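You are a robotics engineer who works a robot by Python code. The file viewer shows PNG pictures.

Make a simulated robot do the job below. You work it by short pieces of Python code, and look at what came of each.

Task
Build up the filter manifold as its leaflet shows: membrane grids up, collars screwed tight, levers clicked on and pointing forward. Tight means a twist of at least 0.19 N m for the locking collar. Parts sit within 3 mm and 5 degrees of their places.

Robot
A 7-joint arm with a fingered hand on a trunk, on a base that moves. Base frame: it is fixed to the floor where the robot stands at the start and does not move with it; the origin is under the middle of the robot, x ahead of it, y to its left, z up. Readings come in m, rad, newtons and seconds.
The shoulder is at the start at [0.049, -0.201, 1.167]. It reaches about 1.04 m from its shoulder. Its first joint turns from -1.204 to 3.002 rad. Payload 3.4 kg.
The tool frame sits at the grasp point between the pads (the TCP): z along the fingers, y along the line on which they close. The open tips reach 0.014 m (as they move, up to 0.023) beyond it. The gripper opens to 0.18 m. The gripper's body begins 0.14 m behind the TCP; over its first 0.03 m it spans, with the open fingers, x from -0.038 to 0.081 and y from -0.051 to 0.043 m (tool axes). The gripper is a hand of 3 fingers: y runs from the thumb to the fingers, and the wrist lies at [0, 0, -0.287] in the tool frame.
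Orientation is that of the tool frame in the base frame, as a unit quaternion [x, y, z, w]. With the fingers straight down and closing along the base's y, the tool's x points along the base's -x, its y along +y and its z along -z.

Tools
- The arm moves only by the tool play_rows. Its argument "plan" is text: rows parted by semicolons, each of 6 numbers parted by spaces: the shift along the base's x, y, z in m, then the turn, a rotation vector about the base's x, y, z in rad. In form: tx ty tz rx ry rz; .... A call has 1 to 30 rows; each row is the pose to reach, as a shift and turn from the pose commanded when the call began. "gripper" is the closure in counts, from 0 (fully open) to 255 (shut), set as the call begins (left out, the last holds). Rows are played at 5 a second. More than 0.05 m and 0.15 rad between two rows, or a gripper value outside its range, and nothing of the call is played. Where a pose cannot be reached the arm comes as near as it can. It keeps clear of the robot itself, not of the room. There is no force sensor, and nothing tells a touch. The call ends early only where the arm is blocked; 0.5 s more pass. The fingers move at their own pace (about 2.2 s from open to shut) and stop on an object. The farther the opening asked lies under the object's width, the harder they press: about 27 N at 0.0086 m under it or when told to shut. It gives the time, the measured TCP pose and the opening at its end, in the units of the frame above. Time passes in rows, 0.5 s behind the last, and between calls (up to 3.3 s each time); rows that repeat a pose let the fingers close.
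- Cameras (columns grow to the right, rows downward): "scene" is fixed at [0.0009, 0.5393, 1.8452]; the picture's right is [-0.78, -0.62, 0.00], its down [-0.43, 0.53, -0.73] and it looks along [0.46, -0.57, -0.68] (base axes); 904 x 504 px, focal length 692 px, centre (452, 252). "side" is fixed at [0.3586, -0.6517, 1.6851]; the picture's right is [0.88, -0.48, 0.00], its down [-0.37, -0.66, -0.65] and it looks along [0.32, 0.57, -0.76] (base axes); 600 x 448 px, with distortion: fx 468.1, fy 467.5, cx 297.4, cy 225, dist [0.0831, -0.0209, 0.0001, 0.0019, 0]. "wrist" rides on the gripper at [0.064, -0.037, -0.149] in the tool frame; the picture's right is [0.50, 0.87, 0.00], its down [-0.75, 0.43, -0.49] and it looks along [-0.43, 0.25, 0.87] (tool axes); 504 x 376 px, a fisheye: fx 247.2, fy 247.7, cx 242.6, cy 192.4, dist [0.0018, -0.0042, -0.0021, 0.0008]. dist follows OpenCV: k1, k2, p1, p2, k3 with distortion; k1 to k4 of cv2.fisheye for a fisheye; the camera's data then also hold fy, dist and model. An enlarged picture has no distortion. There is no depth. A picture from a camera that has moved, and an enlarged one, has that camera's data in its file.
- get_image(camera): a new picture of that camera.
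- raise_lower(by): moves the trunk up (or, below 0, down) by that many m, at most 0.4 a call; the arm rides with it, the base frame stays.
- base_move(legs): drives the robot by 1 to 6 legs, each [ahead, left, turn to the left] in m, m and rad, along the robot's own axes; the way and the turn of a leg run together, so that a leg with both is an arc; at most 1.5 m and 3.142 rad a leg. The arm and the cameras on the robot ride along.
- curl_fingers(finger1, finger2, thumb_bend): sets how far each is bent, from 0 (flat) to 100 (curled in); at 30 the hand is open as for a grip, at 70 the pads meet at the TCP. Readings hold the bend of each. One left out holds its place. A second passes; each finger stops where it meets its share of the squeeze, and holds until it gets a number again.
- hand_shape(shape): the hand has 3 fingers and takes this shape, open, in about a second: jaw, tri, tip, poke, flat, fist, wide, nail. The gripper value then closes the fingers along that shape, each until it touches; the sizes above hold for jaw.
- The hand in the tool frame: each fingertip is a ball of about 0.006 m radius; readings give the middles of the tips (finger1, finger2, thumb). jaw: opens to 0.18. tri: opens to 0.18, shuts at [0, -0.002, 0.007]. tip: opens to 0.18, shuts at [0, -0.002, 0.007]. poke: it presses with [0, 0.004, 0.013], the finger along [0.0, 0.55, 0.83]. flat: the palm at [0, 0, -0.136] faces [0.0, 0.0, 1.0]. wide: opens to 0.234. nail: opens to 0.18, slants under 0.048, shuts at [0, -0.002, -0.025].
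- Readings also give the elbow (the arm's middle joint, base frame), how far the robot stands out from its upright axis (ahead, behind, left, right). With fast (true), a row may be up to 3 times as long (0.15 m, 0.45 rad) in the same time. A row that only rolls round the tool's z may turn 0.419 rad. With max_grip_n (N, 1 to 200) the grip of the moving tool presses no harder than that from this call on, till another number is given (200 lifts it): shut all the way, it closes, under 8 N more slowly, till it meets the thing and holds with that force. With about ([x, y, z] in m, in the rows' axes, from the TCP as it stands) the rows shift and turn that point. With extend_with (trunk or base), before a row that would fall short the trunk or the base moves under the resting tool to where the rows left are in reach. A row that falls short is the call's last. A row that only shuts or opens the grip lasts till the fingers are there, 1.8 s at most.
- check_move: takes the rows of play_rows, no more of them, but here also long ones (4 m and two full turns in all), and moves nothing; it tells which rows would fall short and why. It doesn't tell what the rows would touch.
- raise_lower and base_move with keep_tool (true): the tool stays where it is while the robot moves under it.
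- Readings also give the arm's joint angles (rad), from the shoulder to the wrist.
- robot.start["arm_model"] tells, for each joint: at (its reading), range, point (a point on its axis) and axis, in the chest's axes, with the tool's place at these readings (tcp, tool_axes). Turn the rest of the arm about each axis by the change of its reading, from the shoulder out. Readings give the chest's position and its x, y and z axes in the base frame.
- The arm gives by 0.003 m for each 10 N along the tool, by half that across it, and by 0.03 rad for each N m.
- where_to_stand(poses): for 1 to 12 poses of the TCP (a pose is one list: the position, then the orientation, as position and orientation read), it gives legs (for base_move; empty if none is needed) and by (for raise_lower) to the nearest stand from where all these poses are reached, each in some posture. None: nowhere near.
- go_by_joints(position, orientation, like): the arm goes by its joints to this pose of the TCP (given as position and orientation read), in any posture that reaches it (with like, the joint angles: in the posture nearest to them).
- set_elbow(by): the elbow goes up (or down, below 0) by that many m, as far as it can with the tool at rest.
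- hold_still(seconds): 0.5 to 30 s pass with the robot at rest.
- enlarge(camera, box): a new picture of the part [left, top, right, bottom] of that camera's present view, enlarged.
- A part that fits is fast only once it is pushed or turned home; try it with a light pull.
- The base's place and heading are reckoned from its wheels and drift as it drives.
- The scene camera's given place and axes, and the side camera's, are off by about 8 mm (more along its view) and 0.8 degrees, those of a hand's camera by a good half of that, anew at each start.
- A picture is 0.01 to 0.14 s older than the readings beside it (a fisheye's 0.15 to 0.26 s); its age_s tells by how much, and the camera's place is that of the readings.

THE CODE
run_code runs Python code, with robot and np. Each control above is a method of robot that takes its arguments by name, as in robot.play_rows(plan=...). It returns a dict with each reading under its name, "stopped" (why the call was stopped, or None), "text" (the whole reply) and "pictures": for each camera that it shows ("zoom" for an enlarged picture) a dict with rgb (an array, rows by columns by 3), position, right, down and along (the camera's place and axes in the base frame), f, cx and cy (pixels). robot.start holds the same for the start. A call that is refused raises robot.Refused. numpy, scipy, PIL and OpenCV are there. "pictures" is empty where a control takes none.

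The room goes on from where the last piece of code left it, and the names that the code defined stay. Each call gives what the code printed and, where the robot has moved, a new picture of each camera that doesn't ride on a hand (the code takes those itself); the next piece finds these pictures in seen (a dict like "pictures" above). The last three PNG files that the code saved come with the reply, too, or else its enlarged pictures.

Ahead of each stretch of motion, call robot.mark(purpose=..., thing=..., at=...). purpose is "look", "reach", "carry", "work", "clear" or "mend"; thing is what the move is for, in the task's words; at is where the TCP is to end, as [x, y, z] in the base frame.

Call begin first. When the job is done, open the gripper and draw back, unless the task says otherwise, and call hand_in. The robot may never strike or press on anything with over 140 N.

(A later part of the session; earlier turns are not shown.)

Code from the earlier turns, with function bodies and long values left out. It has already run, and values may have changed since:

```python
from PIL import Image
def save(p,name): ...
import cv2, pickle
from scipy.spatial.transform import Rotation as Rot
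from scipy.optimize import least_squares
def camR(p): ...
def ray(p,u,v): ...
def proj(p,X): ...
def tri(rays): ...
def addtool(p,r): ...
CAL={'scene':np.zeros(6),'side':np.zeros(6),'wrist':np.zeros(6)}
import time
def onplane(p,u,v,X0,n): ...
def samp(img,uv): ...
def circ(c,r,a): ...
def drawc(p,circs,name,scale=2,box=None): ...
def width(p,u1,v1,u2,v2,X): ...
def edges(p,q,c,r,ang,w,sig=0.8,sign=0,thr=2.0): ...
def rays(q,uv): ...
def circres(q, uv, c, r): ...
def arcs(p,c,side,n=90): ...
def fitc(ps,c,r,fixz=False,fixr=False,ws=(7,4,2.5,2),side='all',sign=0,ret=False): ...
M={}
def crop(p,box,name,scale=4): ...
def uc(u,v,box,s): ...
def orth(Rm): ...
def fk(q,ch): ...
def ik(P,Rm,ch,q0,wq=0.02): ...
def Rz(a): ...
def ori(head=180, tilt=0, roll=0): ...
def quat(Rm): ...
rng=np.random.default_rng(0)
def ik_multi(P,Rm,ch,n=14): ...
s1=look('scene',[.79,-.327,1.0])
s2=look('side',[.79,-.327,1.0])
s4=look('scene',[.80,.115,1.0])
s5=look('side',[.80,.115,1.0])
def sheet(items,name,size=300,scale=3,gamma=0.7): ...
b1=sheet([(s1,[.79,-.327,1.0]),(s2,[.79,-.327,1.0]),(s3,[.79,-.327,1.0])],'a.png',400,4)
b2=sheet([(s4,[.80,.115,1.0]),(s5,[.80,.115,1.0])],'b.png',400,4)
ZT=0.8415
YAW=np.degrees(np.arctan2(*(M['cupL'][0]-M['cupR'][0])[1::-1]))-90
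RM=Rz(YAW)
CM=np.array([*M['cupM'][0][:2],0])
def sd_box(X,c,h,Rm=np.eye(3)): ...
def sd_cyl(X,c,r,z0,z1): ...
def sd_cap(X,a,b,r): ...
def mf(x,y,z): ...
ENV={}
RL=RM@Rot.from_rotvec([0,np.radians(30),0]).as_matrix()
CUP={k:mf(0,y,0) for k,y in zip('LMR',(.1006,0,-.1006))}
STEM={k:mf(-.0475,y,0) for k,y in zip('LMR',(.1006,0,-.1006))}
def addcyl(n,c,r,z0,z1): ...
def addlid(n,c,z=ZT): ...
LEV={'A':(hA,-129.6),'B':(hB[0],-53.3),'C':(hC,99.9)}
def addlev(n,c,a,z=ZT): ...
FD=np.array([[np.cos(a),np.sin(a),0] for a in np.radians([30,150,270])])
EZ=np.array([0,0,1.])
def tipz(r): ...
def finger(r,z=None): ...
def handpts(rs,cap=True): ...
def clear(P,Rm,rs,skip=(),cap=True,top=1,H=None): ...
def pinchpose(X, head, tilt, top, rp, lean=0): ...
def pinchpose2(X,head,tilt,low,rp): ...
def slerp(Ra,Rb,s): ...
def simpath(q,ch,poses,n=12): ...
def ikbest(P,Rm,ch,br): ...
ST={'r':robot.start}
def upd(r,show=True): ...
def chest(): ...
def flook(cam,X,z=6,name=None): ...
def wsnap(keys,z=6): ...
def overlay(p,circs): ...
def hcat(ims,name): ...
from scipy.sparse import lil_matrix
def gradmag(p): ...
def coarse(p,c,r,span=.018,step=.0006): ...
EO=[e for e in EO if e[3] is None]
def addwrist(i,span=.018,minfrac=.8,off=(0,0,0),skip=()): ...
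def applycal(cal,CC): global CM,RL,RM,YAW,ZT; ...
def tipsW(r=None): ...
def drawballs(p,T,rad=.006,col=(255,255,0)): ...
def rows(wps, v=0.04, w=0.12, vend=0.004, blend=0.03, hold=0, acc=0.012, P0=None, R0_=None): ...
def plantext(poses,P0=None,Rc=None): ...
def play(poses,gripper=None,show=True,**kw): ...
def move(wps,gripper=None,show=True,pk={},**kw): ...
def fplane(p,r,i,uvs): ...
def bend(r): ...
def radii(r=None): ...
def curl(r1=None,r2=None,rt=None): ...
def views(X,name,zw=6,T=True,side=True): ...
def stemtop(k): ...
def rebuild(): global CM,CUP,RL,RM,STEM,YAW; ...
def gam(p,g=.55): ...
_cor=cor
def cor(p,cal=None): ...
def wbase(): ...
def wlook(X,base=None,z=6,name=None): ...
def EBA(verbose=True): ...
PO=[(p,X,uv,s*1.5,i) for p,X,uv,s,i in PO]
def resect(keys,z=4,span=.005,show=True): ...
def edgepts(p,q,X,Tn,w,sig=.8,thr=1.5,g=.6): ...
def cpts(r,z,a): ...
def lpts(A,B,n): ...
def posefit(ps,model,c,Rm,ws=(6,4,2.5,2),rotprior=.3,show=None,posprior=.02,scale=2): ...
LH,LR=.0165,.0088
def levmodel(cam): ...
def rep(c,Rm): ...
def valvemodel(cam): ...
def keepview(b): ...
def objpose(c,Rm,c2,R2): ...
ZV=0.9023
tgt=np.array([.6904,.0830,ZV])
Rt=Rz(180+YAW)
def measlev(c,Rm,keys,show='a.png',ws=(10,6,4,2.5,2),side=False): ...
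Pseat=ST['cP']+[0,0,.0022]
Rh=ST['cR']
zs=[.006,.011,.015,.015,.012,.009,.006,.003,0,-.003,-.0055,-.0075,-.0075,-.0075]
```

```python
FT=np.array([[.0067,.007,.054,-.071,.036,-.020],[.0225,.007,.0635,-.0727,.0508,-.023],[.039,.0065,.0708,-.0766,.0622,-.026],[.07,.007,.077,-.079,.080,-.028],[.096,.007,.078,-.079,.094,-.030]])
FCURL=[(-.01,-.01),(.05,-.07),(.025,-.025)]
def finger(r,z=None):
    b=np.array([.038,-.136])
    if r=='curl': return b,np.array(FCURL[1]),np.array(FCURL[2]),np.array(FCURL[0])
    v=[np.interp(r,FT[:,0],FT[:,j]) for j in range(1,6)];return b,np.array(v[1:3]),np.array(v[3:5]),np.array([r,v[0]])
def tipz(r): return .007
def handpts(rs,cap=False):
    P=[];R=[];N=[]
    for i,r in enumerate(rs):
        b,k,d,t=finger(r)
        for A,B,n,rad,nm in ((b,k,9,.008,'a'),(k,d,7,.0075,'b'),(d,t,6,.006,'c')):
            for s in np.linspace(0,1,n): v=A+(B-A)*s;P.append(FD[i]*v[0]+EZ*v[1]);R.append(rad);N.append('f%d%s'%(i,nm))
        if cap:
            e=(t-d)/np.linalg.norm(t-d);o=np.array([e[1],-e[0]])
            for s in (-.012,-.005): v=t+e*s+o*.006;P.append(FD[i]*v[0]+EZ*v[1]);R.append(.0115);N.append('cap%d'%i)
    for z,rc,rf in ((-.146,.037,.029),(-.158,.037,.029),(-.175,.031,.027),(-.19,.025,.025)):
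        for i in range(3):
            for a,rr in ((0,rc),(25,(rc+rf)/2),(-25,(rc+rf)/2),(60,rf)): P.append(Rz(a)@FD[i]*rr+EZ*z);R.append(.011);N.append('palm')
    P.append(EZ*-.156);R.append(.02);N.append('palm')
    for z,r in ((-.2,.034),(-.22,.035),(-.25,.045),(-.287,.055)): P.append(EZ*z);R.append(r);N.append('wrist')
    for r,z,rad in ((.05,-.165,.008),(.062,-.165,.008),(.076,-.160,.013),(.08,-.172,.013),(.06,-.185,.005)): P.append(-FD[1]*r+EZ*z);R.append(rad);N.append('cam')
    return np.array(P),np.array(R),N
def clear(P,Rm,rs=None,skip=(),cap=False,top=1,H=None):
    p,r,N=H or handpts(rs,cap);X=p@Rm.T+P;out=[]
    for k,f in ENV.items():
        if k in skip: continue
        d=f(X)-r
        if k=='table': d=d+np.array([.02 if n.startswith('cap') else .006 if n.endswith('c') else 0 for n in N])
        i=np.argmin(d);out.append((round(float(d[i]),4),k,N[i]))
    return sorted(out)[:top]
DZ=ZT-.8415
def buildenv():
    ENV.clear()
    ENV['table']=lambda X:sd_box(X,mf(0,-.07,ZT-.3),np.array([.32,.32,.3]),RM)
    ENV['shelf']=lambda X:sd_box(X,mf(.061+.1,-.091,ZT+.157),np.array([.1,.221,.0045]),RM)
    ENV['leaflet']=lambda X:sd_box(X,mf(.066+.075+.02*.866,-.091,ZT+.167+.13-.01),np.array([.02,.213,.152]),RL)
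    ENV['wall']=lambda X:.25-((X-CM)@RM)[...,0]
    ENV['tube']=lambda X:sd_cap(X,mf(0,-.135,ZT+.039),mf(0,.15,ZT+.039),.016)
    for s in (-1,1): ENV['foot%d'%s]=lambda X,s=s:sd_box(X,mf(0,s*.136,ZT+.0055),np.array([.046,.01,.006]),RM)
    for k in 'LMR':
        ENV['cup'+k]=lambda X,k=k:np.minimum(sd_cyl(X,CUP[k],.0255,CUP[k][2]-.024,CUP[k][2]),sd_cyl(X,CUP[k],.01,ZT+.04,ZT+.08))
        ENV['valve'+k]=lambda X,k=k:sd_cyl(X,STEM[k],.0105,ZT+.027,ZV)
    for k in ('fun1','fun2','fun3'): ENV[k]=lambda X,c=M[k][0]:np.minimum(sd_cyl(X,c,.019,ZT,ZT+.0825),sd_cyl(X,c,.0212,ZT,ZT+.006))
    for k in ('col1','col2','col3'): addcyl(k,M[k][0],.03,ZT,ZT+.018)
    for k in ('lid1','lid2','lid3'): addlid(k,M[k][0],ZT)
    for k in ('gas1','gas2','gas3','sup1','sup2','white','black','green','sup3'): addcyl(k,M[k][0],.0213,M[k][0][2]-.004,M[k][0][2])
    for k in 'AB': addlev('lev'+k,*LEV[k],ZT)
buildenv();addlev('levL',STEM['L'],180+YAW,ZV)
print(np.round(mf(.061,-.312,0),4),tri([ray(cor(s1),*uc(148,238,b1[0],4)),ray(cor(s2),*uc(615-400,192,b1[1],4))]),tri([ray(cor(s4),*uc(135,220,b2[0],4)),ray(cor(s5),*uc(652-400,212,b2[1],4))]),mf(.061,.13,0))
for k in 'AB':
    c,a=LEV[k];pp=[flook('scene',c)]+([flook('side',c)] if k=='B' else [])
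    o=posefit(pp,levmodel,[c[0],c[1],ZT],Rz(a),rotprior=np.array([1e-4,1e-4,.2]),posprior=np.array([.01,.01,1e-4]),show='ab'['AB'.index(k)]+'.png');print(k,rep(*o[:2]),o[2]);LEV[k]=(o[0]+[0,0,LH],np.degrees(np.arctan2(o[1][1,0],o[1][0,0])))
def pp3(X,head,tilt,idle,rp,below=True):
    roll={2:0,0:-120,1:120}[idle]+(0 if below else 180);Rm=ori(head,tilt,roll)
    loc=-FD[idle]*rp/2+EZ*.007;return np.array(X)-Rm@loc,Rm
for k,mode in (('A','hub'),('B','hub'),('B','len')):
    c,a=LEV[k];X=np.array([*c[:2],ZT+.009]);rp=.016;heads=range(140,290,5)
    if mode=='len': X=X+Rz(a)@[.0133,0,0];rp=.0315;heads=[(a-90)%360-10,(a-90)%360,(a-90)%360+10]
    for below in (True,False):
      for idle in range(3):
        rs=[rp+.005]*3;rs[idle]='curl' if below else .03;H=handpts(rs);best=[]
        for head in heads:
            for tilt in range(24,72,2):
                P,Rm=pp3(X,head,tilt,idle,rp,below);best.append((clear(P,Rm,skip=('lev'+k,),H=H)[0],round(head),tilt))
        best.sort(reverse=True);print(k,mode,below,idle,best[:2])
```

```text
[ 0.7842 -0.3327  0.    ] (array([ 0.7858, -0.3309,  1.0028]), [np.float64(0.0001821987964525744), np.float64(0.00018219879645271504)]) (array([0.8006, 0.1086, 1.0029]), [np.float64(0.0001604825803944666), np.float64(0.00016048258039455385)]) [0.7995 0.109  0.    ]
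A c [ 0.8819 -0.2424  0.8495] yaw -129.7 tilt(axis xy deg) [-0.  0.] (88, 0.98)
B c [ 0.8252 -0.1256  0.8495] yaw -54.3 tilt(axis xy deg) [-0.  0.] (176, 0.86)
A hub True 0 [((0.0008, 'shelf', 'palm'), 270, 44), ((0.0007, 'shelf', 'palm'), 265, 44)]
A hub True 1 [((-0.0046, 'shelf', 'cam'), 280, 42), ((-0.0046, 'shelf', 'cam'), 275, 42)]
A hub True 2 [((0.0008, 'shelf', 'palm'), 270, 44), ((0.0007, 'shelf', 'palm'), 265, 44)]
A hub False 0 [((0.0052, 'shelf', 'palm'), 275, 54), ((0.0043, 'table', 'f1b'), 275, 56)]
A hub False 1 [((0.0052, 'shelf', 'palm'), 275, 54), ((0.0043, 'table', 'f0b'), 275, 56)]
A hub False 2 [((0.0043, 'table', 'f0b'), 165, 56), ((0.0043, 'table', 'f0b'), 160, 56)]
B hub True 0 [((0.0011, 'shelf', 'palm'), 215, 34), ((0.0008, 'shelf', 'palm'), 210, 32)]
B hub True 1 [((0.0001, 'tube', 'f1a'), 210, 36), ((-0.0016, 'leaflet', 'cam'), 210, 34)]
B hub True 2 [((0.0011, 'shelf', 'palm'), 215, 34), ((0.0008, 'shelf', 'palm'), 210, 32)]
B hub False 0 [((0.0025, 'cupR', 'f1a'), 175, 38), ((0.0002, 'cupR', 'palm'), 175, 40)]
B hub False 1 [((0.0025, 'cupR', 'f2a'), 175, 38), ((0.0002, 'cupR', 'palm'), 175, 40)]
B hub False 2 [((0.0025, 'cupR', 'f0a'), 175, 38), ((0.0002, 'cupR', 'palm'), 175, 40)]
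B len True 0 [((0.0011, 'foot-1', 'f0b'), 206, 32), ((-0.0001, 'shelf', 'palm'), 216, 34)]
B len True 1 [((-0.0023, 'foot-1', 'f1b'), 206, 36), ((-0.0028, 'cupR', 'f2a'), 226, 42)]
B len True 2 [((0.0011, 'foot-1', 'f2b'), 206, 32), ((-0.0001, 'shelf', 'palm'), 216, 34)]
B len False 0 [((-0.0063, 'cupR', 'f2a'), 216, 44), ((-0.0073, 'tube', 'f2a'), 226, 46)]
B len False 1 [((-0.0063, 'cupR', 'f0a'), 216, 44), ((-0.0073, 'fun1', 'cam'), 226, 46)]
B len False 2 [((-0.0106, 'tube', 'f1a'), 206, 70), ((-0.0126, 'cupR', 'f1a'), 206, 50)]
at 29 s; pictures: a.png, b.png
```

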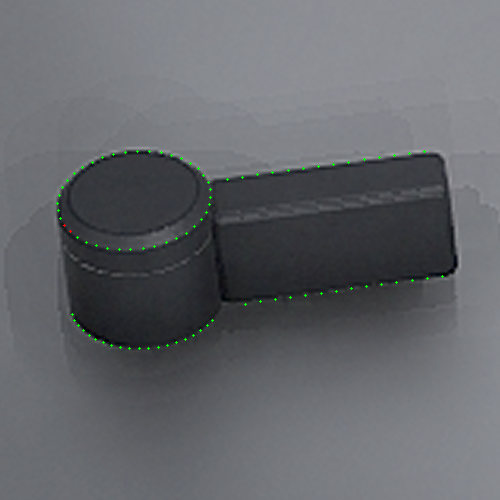

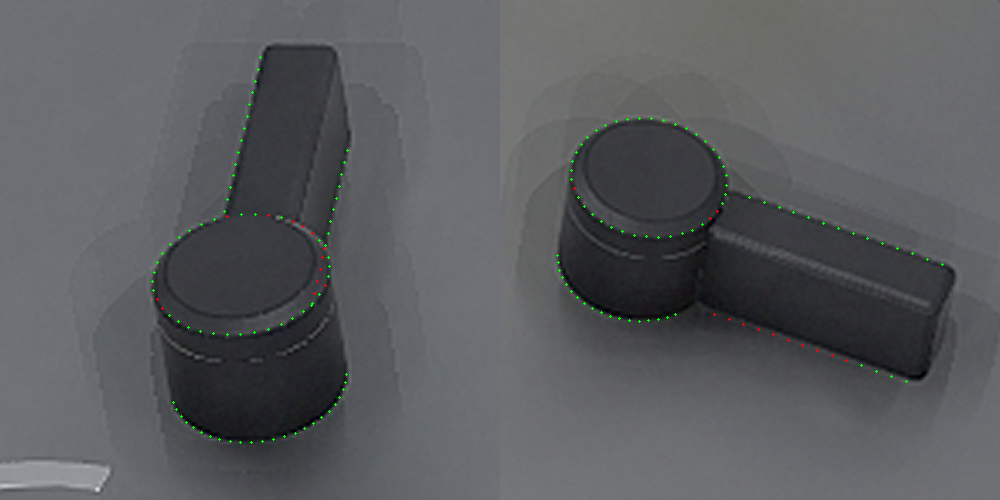

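```python
from scipy.optimize import minimize
def clear(P,Rm,rs=None,skip=(),cap=False,top=1,H=None,only=None):
    p,r,N=H or handpts(rs,cap);X=p@Rm.T+P;out=[]
    for k,f in ENV.items():
        if k in skip or (only and k not in only): continue
        d=f(X)-r
        if k=='table': d=d+np.array([.03 if n.startswith('cap') else .012 if n.endswith('c') else .007 if n.endswith('b') else 0 for n in N])
        i=np.argmin(d);out.append((round(float(d[i]),5),k,N[i]))
    return sorted(out)[:top]
def pinchgen(X,az,el,tilt,i,j,ri,sep):
    # tips i and j lie on a line through X (azimuth az, elevation el), sep apart; the hand is turned about that line by tilt
    rj=(-ri+np.sqrt(max(4*sep*sep-3*ri*ri,1e-9)))/2
    ti,tj=FD[i]*ri+EZ*.007,FD[j]*rj+EZ*.007;u=(tj-ti)/np.linalg.norm(tj-ti)
    a,e=np.radians([az,el]);U=np.array([np.cos(a)*np.cos(e),np.sin(a)*np.cos(e),np.sin(e)])
    Z=-EZ+U*U[2];Z/=np.linalg.norm(Z);Z=Rot.from_rotvec(U*np.radians(tilt)).apply(Z)
    Rm=np.stack([U,np.cross(Z,U),Z],1)@np.stack([u,np.cross(EZ,u),EZ],1).T
    return np.array(X)-Rm@(ti+tj)/2,Rm,rj
near=['table','shelf','leaflet','tube','foot-1','cupR','cupM','valveR','fun1','fun2','wall']
c,a=LEV['B'];res=[]
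t0=time.time()
for mode,sep,X in (('hub',.029,np.array([c[0],c[1],ZT+.0105])),('len',.055,np.array([c[0],c[1],ZT+.0095])+Rz(a)@[.0133,0,0]),('blade',.019,np.array([c[0],c[1],ZT+.009])+Rz(a)@[.026,0,0])):
  for i,j in ((0,1),(1,0),(0,2),(2,0),(1,2),(2,1)):
    idle=3-i-j
    for rep_ in range(3):
        def build(x):
            az,el,tilt,ri,rid=x;P,Rm,rj=pinchgen(X,az,el,tilt,i,j,ri/1000,sep);rs=[0,0,0];rs[i]=ri/1000+.003;rs[j]=rj+.003;rs[idle]=rid/1000;return P,Rm,rs,rj
        def cost(x):
            az,el,tilt,ri,rid=x
            if not(6<ri<sep*1000-4 and 5<rid<100): return 1
            P,Rm,rs,rj=build(x);tip=(FD[idle]*rs[idle]+EZ*.007)@Rm.T+P
            pen=max(0,abs(el)-(14 if mode=='hub' else 7))*.002+max(0,ZT+.007-tip[2])*2+max(0,.008-ENV['levB'](tip[None])[0])*2
            da=(az-a+90)%180-90
            pen+=.002*(max(0,45-abs(da)) if mode=='hub' else max(0,abs(da)-6) if mode=='len' else max(0,70-abs(da)))
            return pen-clear(P,Rm,rs,only=near)[0][0]
        az0={'hub':rng.uniform(50,90),'len':a+180,'blade':a+90}[mode]
        s=minimize(cost,[az0,0,-rng.uniform(28,50),sep*577,rng.choice([8,30,60])],method='Nelder-Mead',options=dict(maxfev=160,initial_simplex=None,xatol=.2,fatol=1e-4)) if False else None
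        x0=np.array([az0,0,-rng.uniform(28,50),sep*577,rng.choice([8,30,60])]);s=minimize(cost,x0,method='Nelder-Mead',options=dict(maxfev=150,initial_simplex=np.vstack([x0,x0+np.diag([10,6,8,3,10])])))
        P,Rm,rs,rj=build(s.x);res.append((round(-s.fun,4),mode,i,j,np.round(s.x,1),np.round(rs,3),clear(P,Rm,rs,only=near,top=3),np.round(Rm[:,2],2)))
res.sort(key=lambda t:-t[0]);print(time.time()-t0)
for m in ('hub','len','blade'):
    for t in [t for t in res if t[1]==m][:4]: print(t)
```

```text
22.61029839515686
(np.float64(0.0046), 'hub', 2, 0, array([ 80.6,   6.2, -37.1,  14.5,  10.7]), array([0.022, 0.011, 0.017]), [(0.00459, 'shelf', 'f1a'), (0.0046, 'cupR', 'f2a'), (0.00462, 'tube', 'f2a')], array([ 0.61, -0.01, -0.79]))
(np.float64(0.0045), 'hub', 2, 0, array([ 80.7,   6. , -37.1,  14.2,  10.7]), array([0.022, 0.011, 0.017]), [(0.00448, 'tube', 'f2a'), (0.00457, 'shelf', 'f1a'), (0.00467, 'cupR', 'f2a')], array([ 0.61, -0.01, -0.79]))
(np.float64(0.0044), 'hub', 1, 2, array([ 80.2,   6.2, -37.8,  23.4,  10.3]), array([0.01 , 0.026, 0.012]), [(0.00439, 'cupR', 'f1a'), (0.0046, 'shelf', 'f0a'), (0.00817, 'tube', 'f2a')], array([ 0.62, -0.02, -0.79]))
(np.float64(0.0042), 'hub', 2, 0, array([ 78.7,   9.3, -37.1,  16. ,  17.7]), array([0.02 , 0.018, 0.019]), [(0.00424, 'cupR', 'palm'), (0.00424, 'shelf', 'f1a'), (0.00431, 'tube', 'f2a')], array([ 0.62,  0.01, -0.79]))
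(np.float64(-0.0009), 'len', 1, 2, array([124.3,   7. , -48. ,  30.6,  39.1]), array([0.039, 0.034, 0.036]), [(-0.00092, 'cupR', 'f2a'), (-0.00092, 'tube', 'f2a'), (-0.00086, 'shelf', 'palm')], array([ 0.57,  0.49, -0.66]))
(np.float64(-0.0012), 'len', 1, 2, array([124.3,   7. , -47.3,  32. ,  11.6]), array([0.012, 0.035, 0.034]), [(-0.00115, 'shelf', 'palm'), (-0.00115, 'tube', 'f2a'), (-0.00113, 'cupR', 'f2a')], array([ 0.56,  0.48, -0.67]))
(np.float64(-0.0014), 'len', 1, 2, array([125.3,   7. , -48.1,  30.9,  56.6]), array([0.057, 0.034, 0.036]), [(-0.00138, 'tube', 'f2a'), (-0.00134, 'shelf', 'palm'), (2e-05, 'cupR', 'f2a')], array([ 0.56,  0.5 , -0.66]))
(np.float64(-0.0039), 'len', 2, 0, array([126.9,   0.7, -45. ,  30.9,  12.4]), array([0.036, 0.012, 0.034]), [(-0.00392, 'cupR', 'f0a'), (-0.00392, 'shelf', 'palm'), (-0.00392, 'tube', 'f0a')], array([ 0.56,  0.43, -0.71]))
(np.float64(-0.0007), 'blade', 0, 1, array([ 34.8,   5.6, -44.9,   8.2,  66.9]), array([0.011, 0.017, 0.067]), [(-0.00071, 'tube', 'f0a'), (-0.00069, 'shelf', 'palm'), (-0.00059, 'cupM', 'palm')], array([ 0.46, -0.54, -0.71]))
(np.float64(-0.0007), 'blade', 0, 1, array([ 33.8,   6.6, -44.8,   8.7,  33.6]), array([0.012, 0.016, 0.034]), [(-0.00074, 'shelf', 'palm'), (-0.00074, 'tube', 'f0a'), (-0.0007, 'cupM', 'palm')], array([ 0.46, -0.54, -0.7 ]))
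(np.float64(-0.0008), 'blade', 0, 1, array([ 34.9,   5.5, -44.8,   7.6,  30.8]), array([0.011, 0.017, 0.031]), [(-0.00079, 'tube', 'f0a'), (-0.00077, 'cupM', 'palm'), (-0.00076, 'shelf', 'palm')], array([ 0.46, -0.54, -0.71]))
(np.float64(-0.0062), 'blade', 1, 2, array([ 36.3,  -4.5, -49.1,  14.1,  38. ]), array([0.038, 0.017, 0.01 ]), [(-0.0062, 'shelf', 'palm'), (-0.00619, 'cupM', 'palm'), (-0.0027, 'leaflet', 'cam')], array([ 0.41, -0.64, -0.65]))
at 29 s; pictures: none, as the robot has not moved
```

```python
cB,aB=LEV['B'];ball=np.array([cB[0],cB[1],ZT+.009])+Rz(aB)@[.011,.0097,0]
d1=Rz(236)@[1,0,0]
path_tip=[ball+[-.03,-.045,.016],ball+[.004,.006,.015],ball+[.004,.006,0],ball,ball+d1*.03,ball+d1*.06,ball+d1*.09,ball+d1*.105+[-.02,-.003,0],ball+d1*.105+[-.045,-.008,0]]
print(np.round(path_tip,3))
near=['table','shelf','leaflet','tube','foot-1','cupR','cupM','valveR','fun1','fun2','wall','levA','lid3']
out=[]
for act in range(3):
  for rep_ in range(3):
    def build(x):
        head,tilt,az,ra=x;Rm=ori(head,tilt,{0:0,1:-120,2:120}[act]+az);rs=[.009]*3;rs[act]=ra/1000;return Rm,rs
    def cost(x,verbose=False,idx=range(7)):
        Rm,rs=build(x);H=handpts(rs);tl=(FD*np.array(rs)[:,None]+EZ*.007)@Rm.T;rel=tl-tl[act]
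        pen=max(0,-rel[:,2].min()-.001)*2+max(0,.048-rs[act])+max(0,rs[act]-.096)
        lev=ENV['levB'](H[0]@Rm.T+ball-tl[act])-H[1];pen+=max(0,.003-min(d for d,n in zip(lev,H[2]) if n!='f%dc'%act))
        cl=[clear(path_tip[i]-tl[act],Rm,H=H,only=near)[0] for i in idx]
        if verbose: return cl,np.round(rel,3),pen
        return pen-min(cl)[0]
    x0=np.array([rng.uniform(170,205),rng.uniform(36,48),-30,rng.uniform(50,70)])
    s=minimize(cost,x0,method='Nelder-Mead',options=dict(maxfev=160,initial_simplex=np.vstack([x0,x0+np.diag([10,6,15,10])])))
    print(act,round(-s.fun,4),np.round(s.x,1),cost(s.x,True,range(9)))
```

```text
[[ 0.81  -0.174  0.874]
 [ 0.844 -0.123  0.873]
 [ 0.844 -0.123  0.858]
 [ 0.84  -0.129  0.858]
 [ 0.823 -0.154  0.858]
 [ 0.806 -0.179  0.858]
 [ 0.789 -0.203  0.858]
 [ 0.761 -0.219  0.858]
 [ 0.736 -0.224  0.858]]
0 -0.0022 [190.5  51.2 -44.6  54.4] ([(0.0064, 'fun1', 'f2a'), (-0.0022, 'cupR', 'f0a'), (-0.0022, 'cupR', 'f0a'), (-0.00104, 'cupR', 'f0a'), (0.0014, 'fun1', 'palm'), (-0.0022, 'fun1', 'f2a'), (0.00038, 'fun1', 'palm'), (0.0047, 'fun1', 'f0a'), (0.01516, 'table', 'f0c')], array([[ 0.   ,  0.   ,  0.   ],
       [ 0.024, -0.052,  0.017],
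       [ 0.015, -0.057,  0.006]]), 0)
0 -0.0024 [193.9  47.5 -37.1  48.8] ([(0.00577, 'fun1', 'f2a'), (-0.00235, 'shelf', 'f1a'), (0.00098, 'cupR', 'f0a'), (0.00117, 'cupR', 'f0a'), (0.00366, 'fun1', 'palm'), (-0.00234, 'fun1', 'f2a'), (0.00362, 'fun1', 'palm'), (0.0048, 'fun1', 'f0a'), (0.00902, 'table', 'f2b')], array([[ 0.   ,  0.   ,  0.   ],
       [ 0.022, -0.048,  0.011],
       [ 0.012, -0.052, -0.001]]), 0)
0 -0.0016 [192.4  47.9 -36.   57.3] ([(0.0059, 'fun1', 'f2a'), (-0.00157, 'shelf', 'f1a'), (0.00486, 'cupR', 'f0a'), (0.00513, 'cupR', 'f0a'), (0.00079, 'fun1', 'palm'), (-0.00156, 'fun1', 'palm'), (0.00285, 'fun1', 'palm'), (0.00016, 'fun1', 'f0a'), (0.00839, 'table', 'f2b')], array([[ 0.   ,  0.   ,  0.   ],
       [ 0.022, -0.057,  0.011],
       [ 0.013, -0.061, -0.001]]), 0)
1 -0.0028 [191.5  49.7 -40.9  53.7] ([(0.00538, 'fun1', 'f0a'), (-0.0028, 'shelf', 'f2a'), (-0.00029, 'cupR', 'f1a'), (0.00016, 'cupR', 'f1a'), (0.00164, 'fun1', 'palm'), (-0.00279, 'fun1', 'f0a'), (0.00131, 'fun1', 'palm'), (0.00373, 'fun1', 'f1a'), (0.01197, 'table', 'f0b')], array([[ 0.014, -0.057,  0.003],
       [ 0.   ,  0.   ,  0.   ],
       [ 0.023, -0.052,  0.014]]), 0)
1 -0.006 [183.   44.3 -41.5  51.4] ([(0.00305, 'fun1', 'f0a'), (-0.00597, 'shelf', 'f2a'), (-0.00599, 'cupR', 'f1a'), (-0.00573, 'cupR', 'f1a'), (-0.00066, 'cupR', 'f1a'), (-0.00598, 'fun1', 'f0a'), (-0.00158, 'fun1', 'f0a'), (0.00932, 'fun2', 'f2b'), (0.01521, 'table', 'f1c')], array([[ 0.005, -0.056,  0.002],
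       [ 0.   ,  0.   ,  0.   ],
       [ 0.016, -0.052,  0.013]]), 0)
1 -0.0052 [178.3  48.8 -46.2  71.1] ([(0.00249, 'fun1', 'f0a'), (-0.00515, 'shelf', 'f2a'), (-0.0027, 'cupR', 'f1a'), (-0.0012, 'cupR', 'f1a'), (0.00446, 'fun1', 'f0a'), (-0.00514, 'fun1', 'f0a'), (0.00036, 'fun2', 'f2b'), (0.0011, 'fun2', 'f2b'), (0.015, 'table', 'f1c')], array([[ 0.007, -0.075,  0.01 ],
       [ 0.   ,  0.   ,  0.   ],
       [ 0.017, -0.071,  0.022]]), 0)
2 -0.0013 [187.1  50.4 -41.1  67.6] ([(0.00556, 'fun1', 'f1a'), (-0.00129, 'shelf', 'f0a'), (0.00385, 'cupR', 'f2a'), (0.00453, 'cupR', 'f2a'), (-0.00081, 'fun1', 'palm'), (-0.0013, 'fun1', 'palm'), (-0.00108, 'fun2', 'f0b'), (-0.00298, 'fun2', 'f0b'), (0.01391, 'table', 'f1b')], array([[ 0.022, -0.067,  0.017],
       [ 0.013, -0.071,  0.005],
       [ 0.   ,  0.   ,  0.   ]]), 0)
2 -0.0016 [192.2  47.9 -35.7  59.5] ([(0.00671, 'fun1', 'f1a'), (-0.00155, 'shelf', 'f0a'), (0.0062, 'cupR', 'f2a'), (0.00645, 'cupR', 'f2a'), (0.0002, 'fun1', 'palm'), (-0.00155, 'fun1', 'palm'), (0.00076, 'fun2', 'f0b'), (-0.00178, 'fun2', 'f0b'), (0.00834, 'table', 'f1b')], array([[ 0.023, -0.059,  0.011],
       [ 0.013, -0.063, -0.001],
       [ 0.   ,  0.   ,  0.   ]]), 0)
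2 -0.002 [184.1  53.  -45.2  72.7] ([(0.00517, 'fun1', 'f1a'), (-0.00197, 'shelf', 'f0a'), (0.00185, 'cupR', 'f2a'), (0.00305, 'cupR', 'f2a'), (-0.00183, 'fun1', 'palm'), (-0.00194, 'fun1', 'f1a'), (-0.00195, 'fun2', 'f1c'), (-0.0019, 'fun2', 'f0b'), (0.01472, 'fun1', 'f2b')], array([[ 0.022, -0.071,  0.022],
       [ 0.013, -0.076,  0.01 ],
       [ 0.   ,  0.   ,  0.   ]]), 0)
at 29 s; pictures: none, as the robot has not moved
```

```python
near=['table','shelf','leaflet','tube','foot-1','cupR','cupM','valveR','fun1','fun2','wall','lid3','fun3']
def optpinch(X,sep,i,j,az0,tilt0,levk,a,elmax=10,idler=(8,100),keys=None,dmin=48,extra=None,n=200,op=.004):
    idle=3-i-j
    def build(x):
        az,el,tilt,ri,rid=x;P,Rm,rj=pinchgen(X,az,el,tilt,i,j,ri/1000,sep);rs=[0,0,0];rs[i]=ri/1000+op;rs[j]=rj+op;rs[idle]=rid/1000;return P,Rm,rs
    def cost(x):
        az,el,tilt,ri,rid=x
        if not(8<ri<sep*1000-6 and idler[0]<rid<idler[1]): return 1
        P,Rm,rs=build(x);tip=(FD[idle]*rs[idle]+EZ*.007)@Rm.T+P
        pen=max(0,abs(el)-elmax)*.002+max(0,ZT+.007-tip[2])*2+max(0,.008-ENV[levk](tip[None])[0])*2+abs(ri-sep*577)*3e-5
        if a is not None: pen+=.002*max(0,dmin-abs((az-a+90)%180-90))
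        return pen-clear(P,Rm,rs,only=keys or near)[0][0]
    x0=np.array([az0,0,tilt0,sep*577,idler[0]+4]);s=minimize(cost,x0,method='Nelder-Mead',options=dict(maxfev=n,initial_simplex=np.vstack([x0,x0+np.diag([6,5,5,2,5])])))
    P,Rm,rs=build(s.x);return P,Rm,rs,s.x,clear(P,Rm,rs,only=keys or near,top=3)
XB=np.array([cB[0],cB[1],ZT+.010])
for i,j in ((1,2),(2,0),(0,1)):
    o=optpinch(XB,.029,i,j,80,-37,'levB',aB,dmin=44);print('B',i,j,np.round(o[3],1),np.round(o[2],4),o[4],np.round(o[1][:,2],2),np.round(o[1]@FD[3-i-j],2))
    if i==1: GB=o
cA_,aA=LEV['A'];XA=np.array([cA_[0],cA_[1],ZT+.011])
for az,aa in ((75,None),(185,aA),(175,aA)):
  for i,j in ((1,2),(2,0),(0,1)):
    o=optpinch(XA,.029,i,j,az,-58,'levA',aa);Z=o[1][:,2];print('A',i,j,np.round(o[3],1),np.round(o[2],4),o[4],'head',round(np.degrees(np.arctan2(-Z[1],-Z[0]))%360),'tilt',round(np.degrees(np.arccos(-Z[2]))))
```

```text
B 1 2 [ 78.2   9.1 -36.7  16.7  10.9] [0.0109 0.0207 0.0208] [(0.00468, 'cupR', 'palm'), (0.00468, 'shelf', 'f0a'), (0.00474, 'foot-1', 'f1b')] [ 0.61  0.   -0.79] [ 0.77 -0.26  0.59]
B 2 0 [ 78.2   9.1 -36.7  16.7  10.9] [0.0208 0.0109 0.0207] [(0.00468, 'cupR', 'palm'), (0.00468, 'shelf', 'f1a'), (0.00474, 'foot-1', 'f2b')] [ 0.61  0.   -0.79] [ 0.77 -0.26  0.59]
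B 0 1 [ 78.2   9.1 -36.7  16.7  10.9] [0.0207 0.0208 0.0109] [(0.00468, 'cupR', 'palm'), (0.00468, 'shelf', 'f2a'), (0.00474, 'foot-1', 'f0b')] [ 0.61  0.   -0.79] [ 0.77 -0.26  0.59]
A 1 2 [ 72.8   1.5 -61.5  17.9  16.4] [0.0164 0.0219 0.0196] [(0.01038, 'shelf', 'cam'), (0.01038, 'table', 'f2b'), (0.01041, 'fun2', 'f1b')] head 164 tilt 62
A 2 0 [ 72.9  -0.1 -58.8  16.7  15.2] [0.0208 0.0152 0.0207] [(0.01123, 'fun2', 'f2b'), (0.01123, 'tube', 'cam'), (0.01192, 'table', 'f0b')] head 163 tilt 59
A 0 1 [ 72.1  -1.1 -58.1  15.9  17.1] [0.0199 0.0216 0.0171] [(0.0124, 'shelf', 'palm'), (0.0124, 'table', 'f0b'), (0.01269, 'cupR', 'palm')] head 161 tilt 58
A 1 2 [181.9   6.1 -56.8  22.2  22.2] [0.0222 0.0262 0.0146] [(0.01208, 'fun2', 'f2b'), (0.01208, 'table', 'f2b'), (0.01208, 'wall', 'wrist')] head 276 tilt 57
A 2 0 [181.9   6.1 -56.8  22.2  22.2] [0.0146 0.0222 0.0262] [(0.01208, 'fun2', 'f0b'), (0.01208, 'table', 'f0b'), (0.01208, 'wall', 'wrist')] head 276 tilt 57
A 0 1 [182.3   0.8 -59.5  19.8  13. ] [0.0238 0.0175 0.013 ] [(0.00926, 'fun2', 'f1b'), (0.00926, 'table', 'f1b'), (0.00926, 'wall', 'cam')] head 273 tilt 60
A 1 2 [180.4   9.1 -60.1  23.    8.5] [0.0085 0.027  0.0136] [(0.01113, 'fun2', 'f2b'), (0.01114, 'table', 'f1b'), (0.01227, 'wall', 'wrist')] head 276 tilt 60
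A 2 0 [180.4   9.1 -60.1  23.    8.5] [0.0136 0.0085 0.027 ] [(0.01113, 'fun2', 'f0b'), (0.01114, 'table', 'f2b'), (0.01227, 'wall', 'wrist')] head 276 tilt 60
A 0 1 [182.3   0.8 -59.5  19.8  13.6] [0.0238 0.0175 0.0136] [(0.00926, 'fun2', 'f1b'), (0.00926, 'shelf', 'cam'), (0.00926, 'table', 'f1b')] head 273 tilt 60
at 29 s; pictures: none, as the robot has not moved
```

```python
def clear_many(poses,H,keys,detail=False):
    p,r,N=H;Ps=np.array([a for a,_ in poses]);Rs=np.array([b for _,b in poses]);X=np.einsum('sij,nj->sni',Rs,p)+Ps[:,None]
    tb=np.array([.03 if n.startswith('cap') else .012 if n.endswith('c') or n=='held' else .007 if n.endswith('b') else 0 for n in N])
    D=np.array([ENV[k](X)-r+(tb if k=='table' else .003 if k in SOFT else 0) for k in keys])
    if detail:
        out=[]
        for s in range(len(poses)):
            a,b=np.unravel_index(np.argmin(D[:,s]),D[:,s].shape);out.append((round(float(D[a,s,b])*1000,1),keys[a],N[b]))
        return out
    return D
SOFT=['levB']
def interp(wps,n=6):
    out=[]
    for (p,r),(q,s) in zip(wps[:-1],wps[1:]):
        rv=Rot.from_matrix(s@r.T).as_rotvec();f=np.linspace(0,1,n,endpoint=False)
        for ff,RR in zip(f,Rot.from_rotvec(np.outer(f,rv)).as_matrix()): out.append((p+(q-p)*ff,RR@r))
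    return out+[wps[-1]]
def optpath(wps,H,keys,want=.012,free=None,wrot=.02,wsm=.15,n=6):
    free=free or list(range(1,len(wps)-1))
    def build(x):
        w=list(wps);x=x.reshape(-1,6)
        for k,i in enumerate(free): w[i]=(wps[i][0]+x[k,:3],Rot.from_rotvec(x[k,3:]).as_matrix()@wps[i][1])
        return w
    def f(x):
        w=build(x);D=clear_many(interp(w,n),H,keys).min(2)
        Pp=np.array([p for p,_ in w]);rv=np.array([Rot.from_matrix(b[1]@a[1].T).as_rotvec() for a,b in zip(w[:-1],w[1:])])
        return np.r_[(np.maximum(0,want-D)**2/want*2).ravel(),wsm*np.diff(Pp,2,axis=0).ravel(),wrot*rv.ravel()]
    s=least_squares(f,np.zeros(6*len(free)),x_scale=np.tile([.002]*3+[.02]*3,len(free)),diff_step=None,max_nfev=40)
    return build(s.x)
Pg,Rg,rsB=GB[:3];H=handpts(rsB)
Rst=Rot.from_rotvec([0,np.radians(9),0]).as_matrix()@Rg
wp=[(np.array([.755,-.125,1.02]),Rst),(np.array([.762,-.125,.975]),Rst),(np.array([.768,-.125,.935]),Rst),(np.array([.78,-.125,.9]),Rst),(Pg+[-.018,0,.018],Rg),(Pg+[-.006,0,.007],Rg),(Pg,Rg)]
keysB=['table','shelf','leaflet','tube','foot-1','cupR','cupM','valveR','levB']
t0=time.time();wB=optpath(wp,H,keysB);print(time.time()-t0)
for p,r_ in wB: print(np.round(p,4),np.round(np.degrees(Rot.from_matrix(r_@Rg.T).as_rotvec()),1))
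print(clear_many(interp(wB,3),H,keysB,True))
print(robot.check_move(plan=plantext([(ST['cP']+[0,0,.08],ST['cR'])]+wB))['text'])
```

```text
12.722697019577026
[ 0.755 -0.125  1.02 ] [-0.  9. -0.]
[ 0.7575 -0.1328  0.9865] [-1.2 -3.3 -4.1]
[ 0.7743 -0.1301  0.9331] [-2.8 -8.1 -5. ]
[ 0.7847 -0.136   0.9065] [-10.1  -5.8   2.7]
[ 0.811  -0.1312  0.8858] [-10.2  -5.5   3.6]
[ 0.8161 -0.1249  0.8854] [-9.1 -6.3  6.5]
[ 0.8273 -0.1278  0.8699] [0. 0. 0.]
[(19.0, 'shelf', 'f0c'), (15.8, 'shelf', 'f0c'), (13.9, 'shelf', 'f0c'), (13.6, 'shelf', 'f0c'), (5.4, 'cupR', 'f1c'), (5.4, 'cupR', 'f2c'), (8.1, 'cupR', 'f1c'), (9.5, 'tube', 'f1b'), (6.9, 'tube', 'f1b'), (6.7, 'tube', 'f2b'), (5.5, 'shelf', 'f0a'), (6.8, 'tube', 'f2b'), (6.9, 'tube', 'f2b'), (7.3, 'tube', 'f2b'), (7.4, 'shelf', 'f0a'), (7.0, 'shelf', 'f0a'), (5.9, 'cupR', 'f2a'), (4.9, 'cupR', 'f2a'), (4.7, 'shelf', 'f0a')]
every row is in reach
fingertips at the last pose, as now bent (base frame): [[0.842, -0.132, 0.87], [0.826, -0.137, 0.857], [0.824, -0.092, 0.859]]
at 29 s; pictures: scene, side
```

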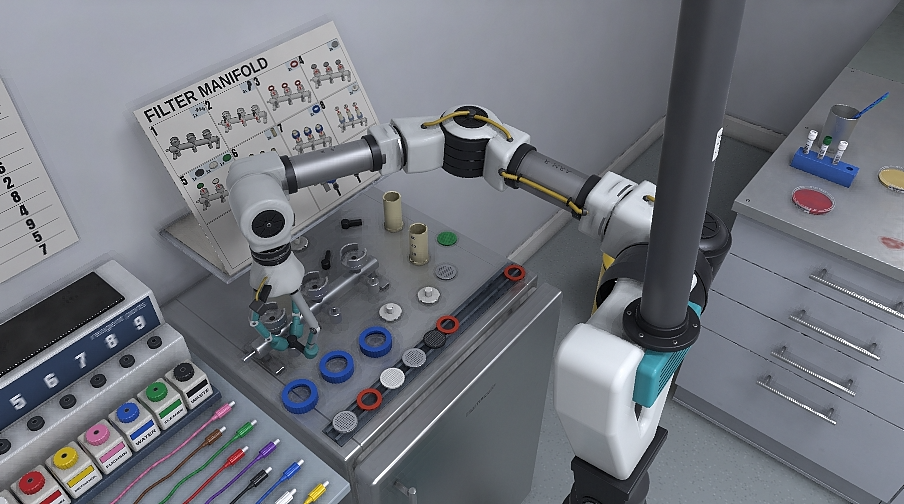

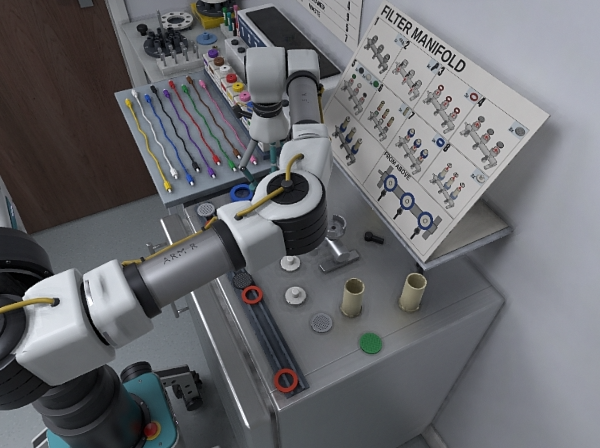

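```python
Rst=Rot.from_rotvec([0,np.radians(-3),0]).as_matrix()@Rg
wp=[(np.array([.758,-.132,1.0]),Rst),(np.array([.768,-.131,.96]),Rst),(np.array([.776,-.131,.925]),Rst),(np.array([.79,-.132,.9]),Rst),(np.array([.812,-.13,.884]),Rst),(Pg,Rg)]
wB=optpath(wp,H,keysB,wrot=.05,wsm=.12,n=9)
for p,r_ in wB: print(np.round(p,4),np.round(np.degrees(Rot.from_matrix(r_@Rg.T).as_rotvec()),1))
cl=clear_many(interp(wB,12),H,keysB,True);print(cl[::3],min(cl))
robot.mark(purpose='clear',thing='lever',at=(Pseat+[0,0,.06]).tolist())
curl(.021,.021,.046)
up=(ST['cP']+[0,0,.055],ST['cR'])
robot.mark(purpose='reach',thing='lever',at=Pg.tolist())
path=rows([up,(np.array([.70,-.09,1.015]),wB[0][1]),wB[0]],hold=0)
print(min(clear_many(path[4:],handpts([.021,.021,.046]),[k for k in ENV],True)))
r=play(path)
curl(.011,None,.021)
```

```text
[ 0.758 -0.132  1.   ] [ 0. -3. -0.]
[ 0.7687 -0.1313  0.9603] [ -2.3 -14.7  -5.1]
[ 0.7777 -0.1284  0.9297] [ -6.  -11.   -0.7]
[ 0.7948 -0.138   0.9041] [ -8.7 -11.9   1.9]
[ 0.813  -0.1249  0.8908] [-9.8 -8.4  6.3]
[ 0.8273 -0.1278  0.8699] [0. 0. 0.]
[(13.8, 'shelf', 'f0c'), (11.5, 'shelf', 'f0c'), (10.1, 'shelf', 'f0c'), (7.3, 'cupR', 'f1c'), (6.8, 'cupR', 'f2c'), (6.7, 'shelf', 'f0b'), (8.3, 'shelf', 'f0b'), (9.6, 'cupR', 'f1c'), (10.9, 'shelf', 'f0b'), (9.2, 'tube', 'f1b'), (7.9, 'tube', 'f1b'), (7.7, 'tube', 'f1b'), (8.1, 'tube', 'f2b'), (6.9, 'shelf', 'f0a'), (7.2, 'shelf', 'f0a'), (6.9, 'shelf', 'f0a'), (6.6, 'shelf', 'f0a'), (6.7, 'shelf', 'f0a'), (6.0, 'tube', 'f1b'), (5.0, 'tube', 'f1a'), (4.7, 'shelf', 'f0a')] (4.6, 'shelf', 'f0a')
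t 30.1 stop None P [0.6881 0.0844 0.9224] open 0.0465 bend [63.0, 63.0, 52.0] q [1.76, 0.06, -1.59, 1.18, -1.49, 1.59, -2.02] | err mm [ 0.8 -0.1 -0. ] deg [ 0.35 -0.15  0.07]
{'finger1': 63.6, 'finger2': 63.6, 'thumb_bend': 52.4} (array([0.0221, 0.0236, 0.0475]), array([0.008 , 0.0087, 0.007 ]))
(7.0, 'shelf', 'f0c')
t 35.3 stop None P [ 0.7589 -0.1324  1.0002] open 0.0459 bend [63.0, 63.0, 52.0] q [1.94, 0.69, -1.6, 1.96, -2.02, 1.42, -0.52] | err mm [ 0.9 -0.4  0.2] deg [-0.01 -0.05 -0.05]
t 36.2 stop None P [ 0.7586 -0.1322  1.0007] open 0.0143 bend [68.0, 63.0, 63.0] q [1.94, 0.69, -1.6, 1.96, -2.02, 1.42, -0.52] | err mm [ 0.6 -0.2  0.7] deg [-0.01 -0.05 -0.05]
{'finger1': 68.1, 'thumb_bend': 63.6} (array([0.0111, 0.0236, 0.0228]), array([0.0077, 0.0087, 0.007 ]))
at 36 s; pictures: scene, side
```

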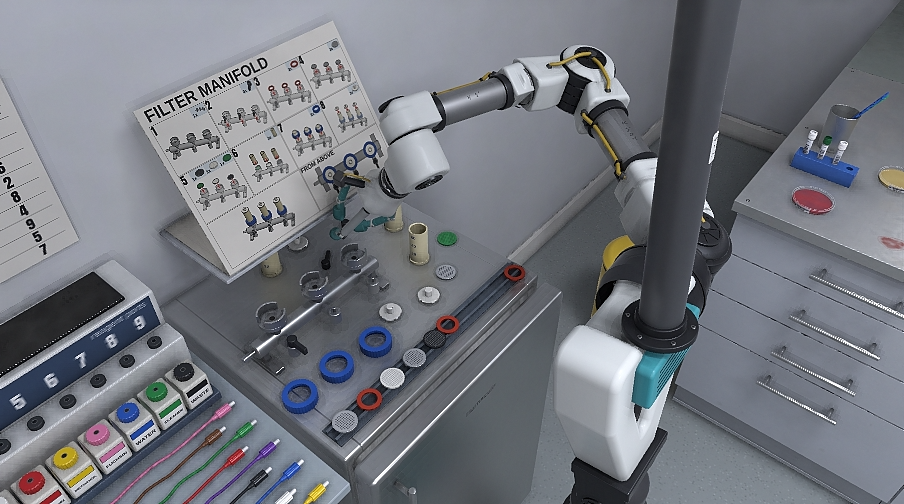

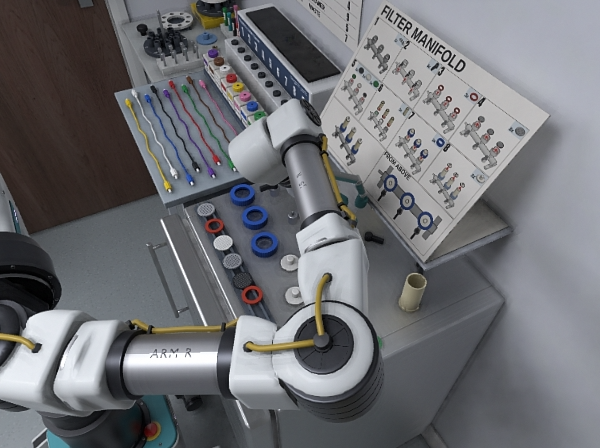

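```python
def drawhand(p,P,Rm,rs,col=(255,255,0)):
    im=Image.fromarray(p['rgb']).copy();q=cor(p);pp,rr,N=handpts(rs);X=pp@Rm.T+P
    m=np.zeros(p['rgb'].shape[:2],np.uint8);uv=proj(q,X);dep=(X-q['position'])@q['along']
    for (u,v),r_,d in zip(uv,rr,dep):
        if d>.02 and abs(u)<5000 and abs(v)<5000: cv2.circle(m,(int(u),int(v)),int(r_*q['f']/d),1,-1)
    e=cv2.morphologyEx(m,cv2.MORPH_GRADIENT,np.ones((2,2)))>0;a=np.array(im);a[e]=col;return a
b=resect(['cupR','cupM','fun1','fun2','green','lid1','lid2','gas3','gas2']);save(b,'c.png')
p=flook('scene',ST['P']-ST['R'][:,2]*.07,z=5.5);Image.fromarray(drawhand(p,ST['P'],ST['R'],radii()[0])).save('a.png')
p=flook('side',ST['P']-ST['R'][:,2]*.05,z=4);Image.fromarray(drawhand(p,ST['P'],ST['R'],radii()[0])).save('b.png')
```

```text
resect N [-0.1 -2.5  1.   6.4 -3.6  0.9] [('cupR', 47, [-1.5, 0.1, 0.4], 0.3), ('cupM', 64, [-1.8, 0.2, 1.0], 0.4), ('fun1', 60, [-1.2, -0.2, -0.7], 0.3), ('fun2', 88, [-0.7, -0.5, -1.2], 0.2), ('green', 49, [-1.0, -0.4, -2.2], 0.5), ('lid2', 46, [-1.6, -0.4, -1.8], 0.4), ('gas2', 60, [-2.1, -0.0, -1.3], 0.2)]
at 36 s; pictures: c.png, a.png, b.png
```

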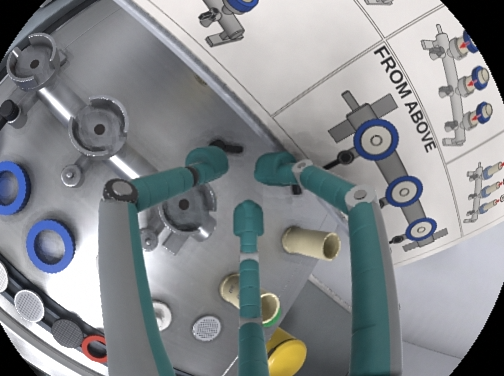

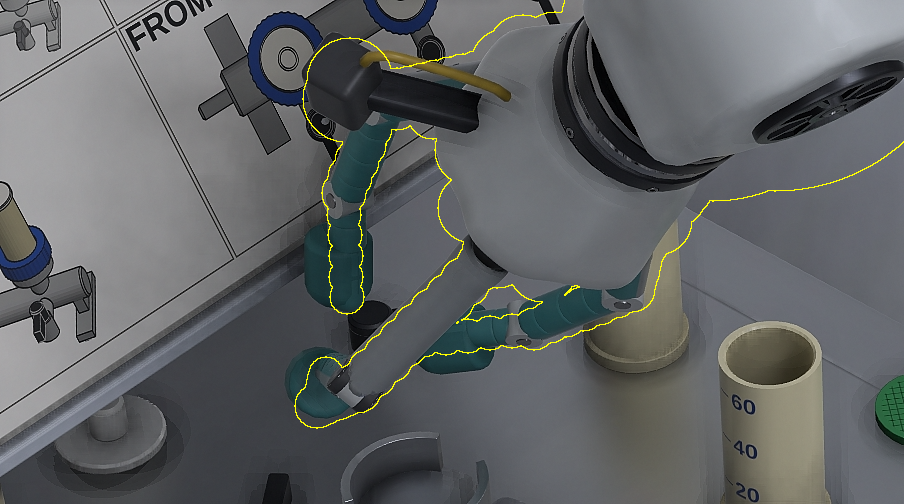

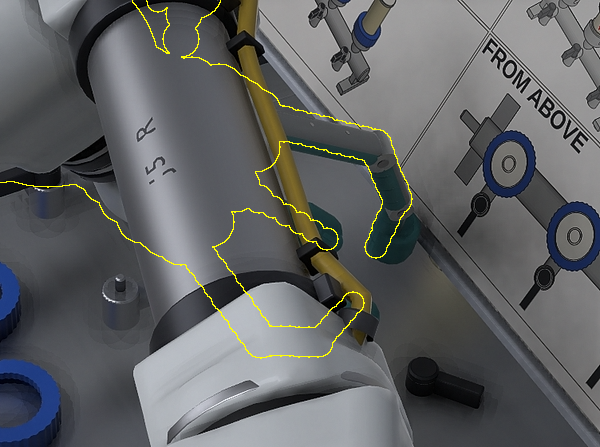

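```python
keepview(b)
def EBA(verbose=True):
    keys=sorted(set(e[0] for e in EO));ids=sorted(set(e[3] for e in EO if e[3] is not None));nk=len(keys)
    x0=np.concatenate([CAL['scene'],CAL['side'],CAL['wrist']]+[np.r_[M[k][0],M[k][1]] for k in keys]+[np.zeros(6*len(ids))])
    pri=np.array([.007]*3+[.009]*3+[.007]*3+[.009]*3+[.004]*3+[.005]*3);pp=np.concatenate([np.array([.0008]*3+[.0035]*3)*(2.5 if i<4 else 1) for i in ids])
    def un(x): return {'scene':x[:6],'side':x[6:12],'wrist':x[12:18]},x[18:18+4*nk].reshape(-1,4),x[18+4*nk:].reshape(-1,6)
    sub=[e[2][::4] for e in EO]
    def res(x):
        cal,C,N=un(x);r=[x[:18]/pri,N.ravel()/pp]
        for p,X,uv,s,_ in PO: r.append((proj(cor(p,cal),X)[0]-uv)/s)
        for (k,p,_,i),e in zip(EO,sub):
            cc=cal if i is None else {'wrist':cal['wrist']+N[ids.index(i)]}
            c=C[keys.index(k)];r.append(circres(cor(p,cc),e,c[:3],c[3])/0.5)
        return np.concatenate(r)
    n=len(res(x0));J=lil_matrix((n,len(x0)));J[np.arange(18),np.arange(18)]=1
    for j in range(6*len(ids)): J[18+j,18+4*nk+j]=1
    o=18+6*len(ids);o1=o
    for p,*_ in PO: b={'scene':0,'side':6,'wrist':12}[p['cam']];J[o:o+2,b:b+6]=1;o+=2
    o0=o
    for (k,p,_,i),e in zip(EO,sub):
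        b={'scene':0,'side':6,'wrist':12}[p['cam']];J[o:o+len(e),b:b+6]=1;j=18+4*keys.index(k);J[o:o+len(e),j:j+4]=1
        if i is not None: j=18+4*nk+6*ids.index(i);J[o:o+len(e),j:j+6]=1
        o+=len(e)
    from scipy.optimize._numdiff import approx_derivative,group_columns
    Js=J.tocsr();gr=group_columns(Js);x=x0.copy()
    for it in range(6):
        r=res(x);Jm=approx_derivative(res,x,method='2-point',abs_step=1e-7,sparsity=(Js,gr)).toarray()
        w=np.ones(n)
        if it>1: w[o0:]=1/(1+r[o0:]**2)
        H=Jm.T@(Jm*w[:,None]);x=x-np.linalg.solve(H,Jm.T@(w*r))
    cal,C,N=un(x);sd=np.sqrt(np.diag(np.linalg.inv(H)))
    if verbose:
        print({k:np.round(v*1000,1).tolist() for k,v in cal.items()},'sd',np.round(sd[12:22]*1000,2));print('pose noise',np.round(N*1000,1))
        r=res(x);print('rms px',np.sqrt(np.mean(r[o0:]**2))*.5,'pts',np.round(r[o1:o0],1))
        for k,c in zip(keys,C): print(k,c,np.round((c[:3]-M[k][0])*1000,1))
    return cal,dict(zip(keys,C))
cal,CC=EBA()
```

```text
{'scene': [4.1, -4.4, 2.2, 1.4, -19.4, -9.8], 'side': [-1.0, -4.4, -1.8, 1.2, 7.7, -0.0], 'wrist': [-6.0, -4.4, -5.3, 6.3, -5.8, -2.1]} sd [0.54 0.53 1.16 1.62 1.74 2.19 0.77 0.9  0.95 0.06]
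pose noise [[ 1.2  2.  -0.2 -3.8 -3.3 -0.6]
 [ 2.1 -0.4  1.4  2.2 -2.3  1.4]
 [ 1.  -1.   0.8  0.8 -1.9  2.8]
 [-1.8  1.9 -2.5 -1.4 -0.5  2.6]
 [-0.6  0.6  0.4 -1.  -1.2  1.2]
 [-0.2 -0.6 -1.1 -0.1  1.2 -4.5]
 [ 0.3 -1.   0.7  3.  -2.2  1.5]]
rms px 0.23027304145410035 pts [-0.1  0.2 -0.9 -0.7  0.9 -0.2]
cupL [0.7362 0.0813 0.9514 0.0254] [-1.3 -0.1  0.4]
cupM [ 0.7329 -0.0187  0.9514  0.0254] [-1.1  0.1  0.4]
cupR [ 0.7297 -0.1189  0.9513  0.0254] [-0.8  0.1  0.3]
fun1 [ 0.6893 -0.262   0.9325  0.019 ] [-0.4  0.2  0.3]
fun2 [ 0.7998 -0.3083  0.9322  0.019 ] [-0.4  0.5  0.2]
gas1 [0.5251 0.0691 0.867  0.0211] [-1.1 -0.5  0.6]
gas2 [ 0.5224 -0.1439  0.8668  0.0211] [-0.6 -0.3  0.4]
gas3 [ 0.5002 -0.3358  0.8667  0.0211] [-0.1 -0.1  0.3]
green [ 0.6795 -0.3447  0.8543  0.0212] [-0.2  0.3  0.3]
lid1 [ 0.6317 -0.1061  0.8606  0.0214] [-0.8 -0.   0.5]
lid2 [ 0.6016 -0.1852  0.8606  0.0214] [-0.6 -0.   0.4]
white [0.5233 0.0121 0.8669 0.0211] [-1.  -0.4  0.5]
at 36 s; pictures: none, as the robot has not moved
```

```python
cB0=LEV['B'][0].copy();applycal(cal,CC);rebuild();ZV=M['cupM'][0][2]-.0489;buildenv();addlev('levL',STEM['L'],180+YAW,ZV)
dl=LEV['B'][0]-cB0;print(dl,ZV);wB=[(p+dl,r_) for p,r_ in wB];Pg=Pg+dl
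def truepose(b):
    # tool pose in the map, from the resected hand camera
    q0=_cor(b,CAL);q1=cor(b);Ra,Rb=camR(q0),camR(q1);D=Rb.T@Ra
    return q1['position']+D@(b['P']-q0['position']),D@b['R']
b=resect(['cupR','cupM','fun1','fun2','green','lid2','gas2'],show=False);Pt,Rt_=truepose(b);print('true-cmd',np.round((Pt-ST['cP'])*1000,1),np.round(np.degrees(Rot.from_matrix(Rt_@ST['cR'].T).as_rotvec()),2))
off=np.clip(Pt-ST['cP'],-.002,.002)*.7
r=move([(p-off,r_) for p,r_ in wB[1:5]],v=.015,w=.08,acc=.006,vend=.003,blend=.008,hold=2)
b=resect(['cupR','cupM','fun1','fun2','lid3','green','lid2']);Pt,Rt_=truepose(b);print('true-plan',np.round((Pt-wB[4][0])*1000,1),np.round(np.degrees(Rot.from_matrix(Rt_@wB[4][1].T).as_rotvec()),2))
print(radii(),clear(Pt,Rt_,radii()[0],top=4))
save(b,'c.png');V=views(LEV['B'][0],'b.png',4)
```

```text
scale 0.9989711128046315 rot [0.0353 0.0126 0.1413] ZT 0.8498504501032388
[-0.0009  0.0004  0.0004] 0.9024505554158202
true-cmd [ 1.5 -0.6  0.4] [-0.21  0.04 -0.05]
t 39.1 stop None P [ 0.8105 -0.1237  0.8911] open 0.0142 bend [68.0, 63.0, 63.0] q [1.82, 0.57, -1.79, 1.87, -2.33, 1.3, -0.53] | err mm [-0.5  0.3  0.2] deg [-0.07 -0.12 -0.05]
resect N [ 1.7  0.   0.3  1.4  0.9 -1.6] [('cupR', 52, [-0.8, 0.9, -0.9], 0.4), ('lid3', 76, [-0.9, 1.5, -0.5], 0.3)]
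true-plan [-0.8 -0.4  0.7] [-0.04 -0.08 -0.17]
(array([0.0111, 0.0236, 0.0221]), array([0.0077, 0.0087, 0.0079])) [(0.00638, 'shelf', 'f0a'), (0.00718, 'tube', 'f2b'), (0.01061, 'cupR', 'f1a'), (0.01399, 'levB', 'f2c')]
at 39 s; pictures: scene, side, c.png, b.png
```

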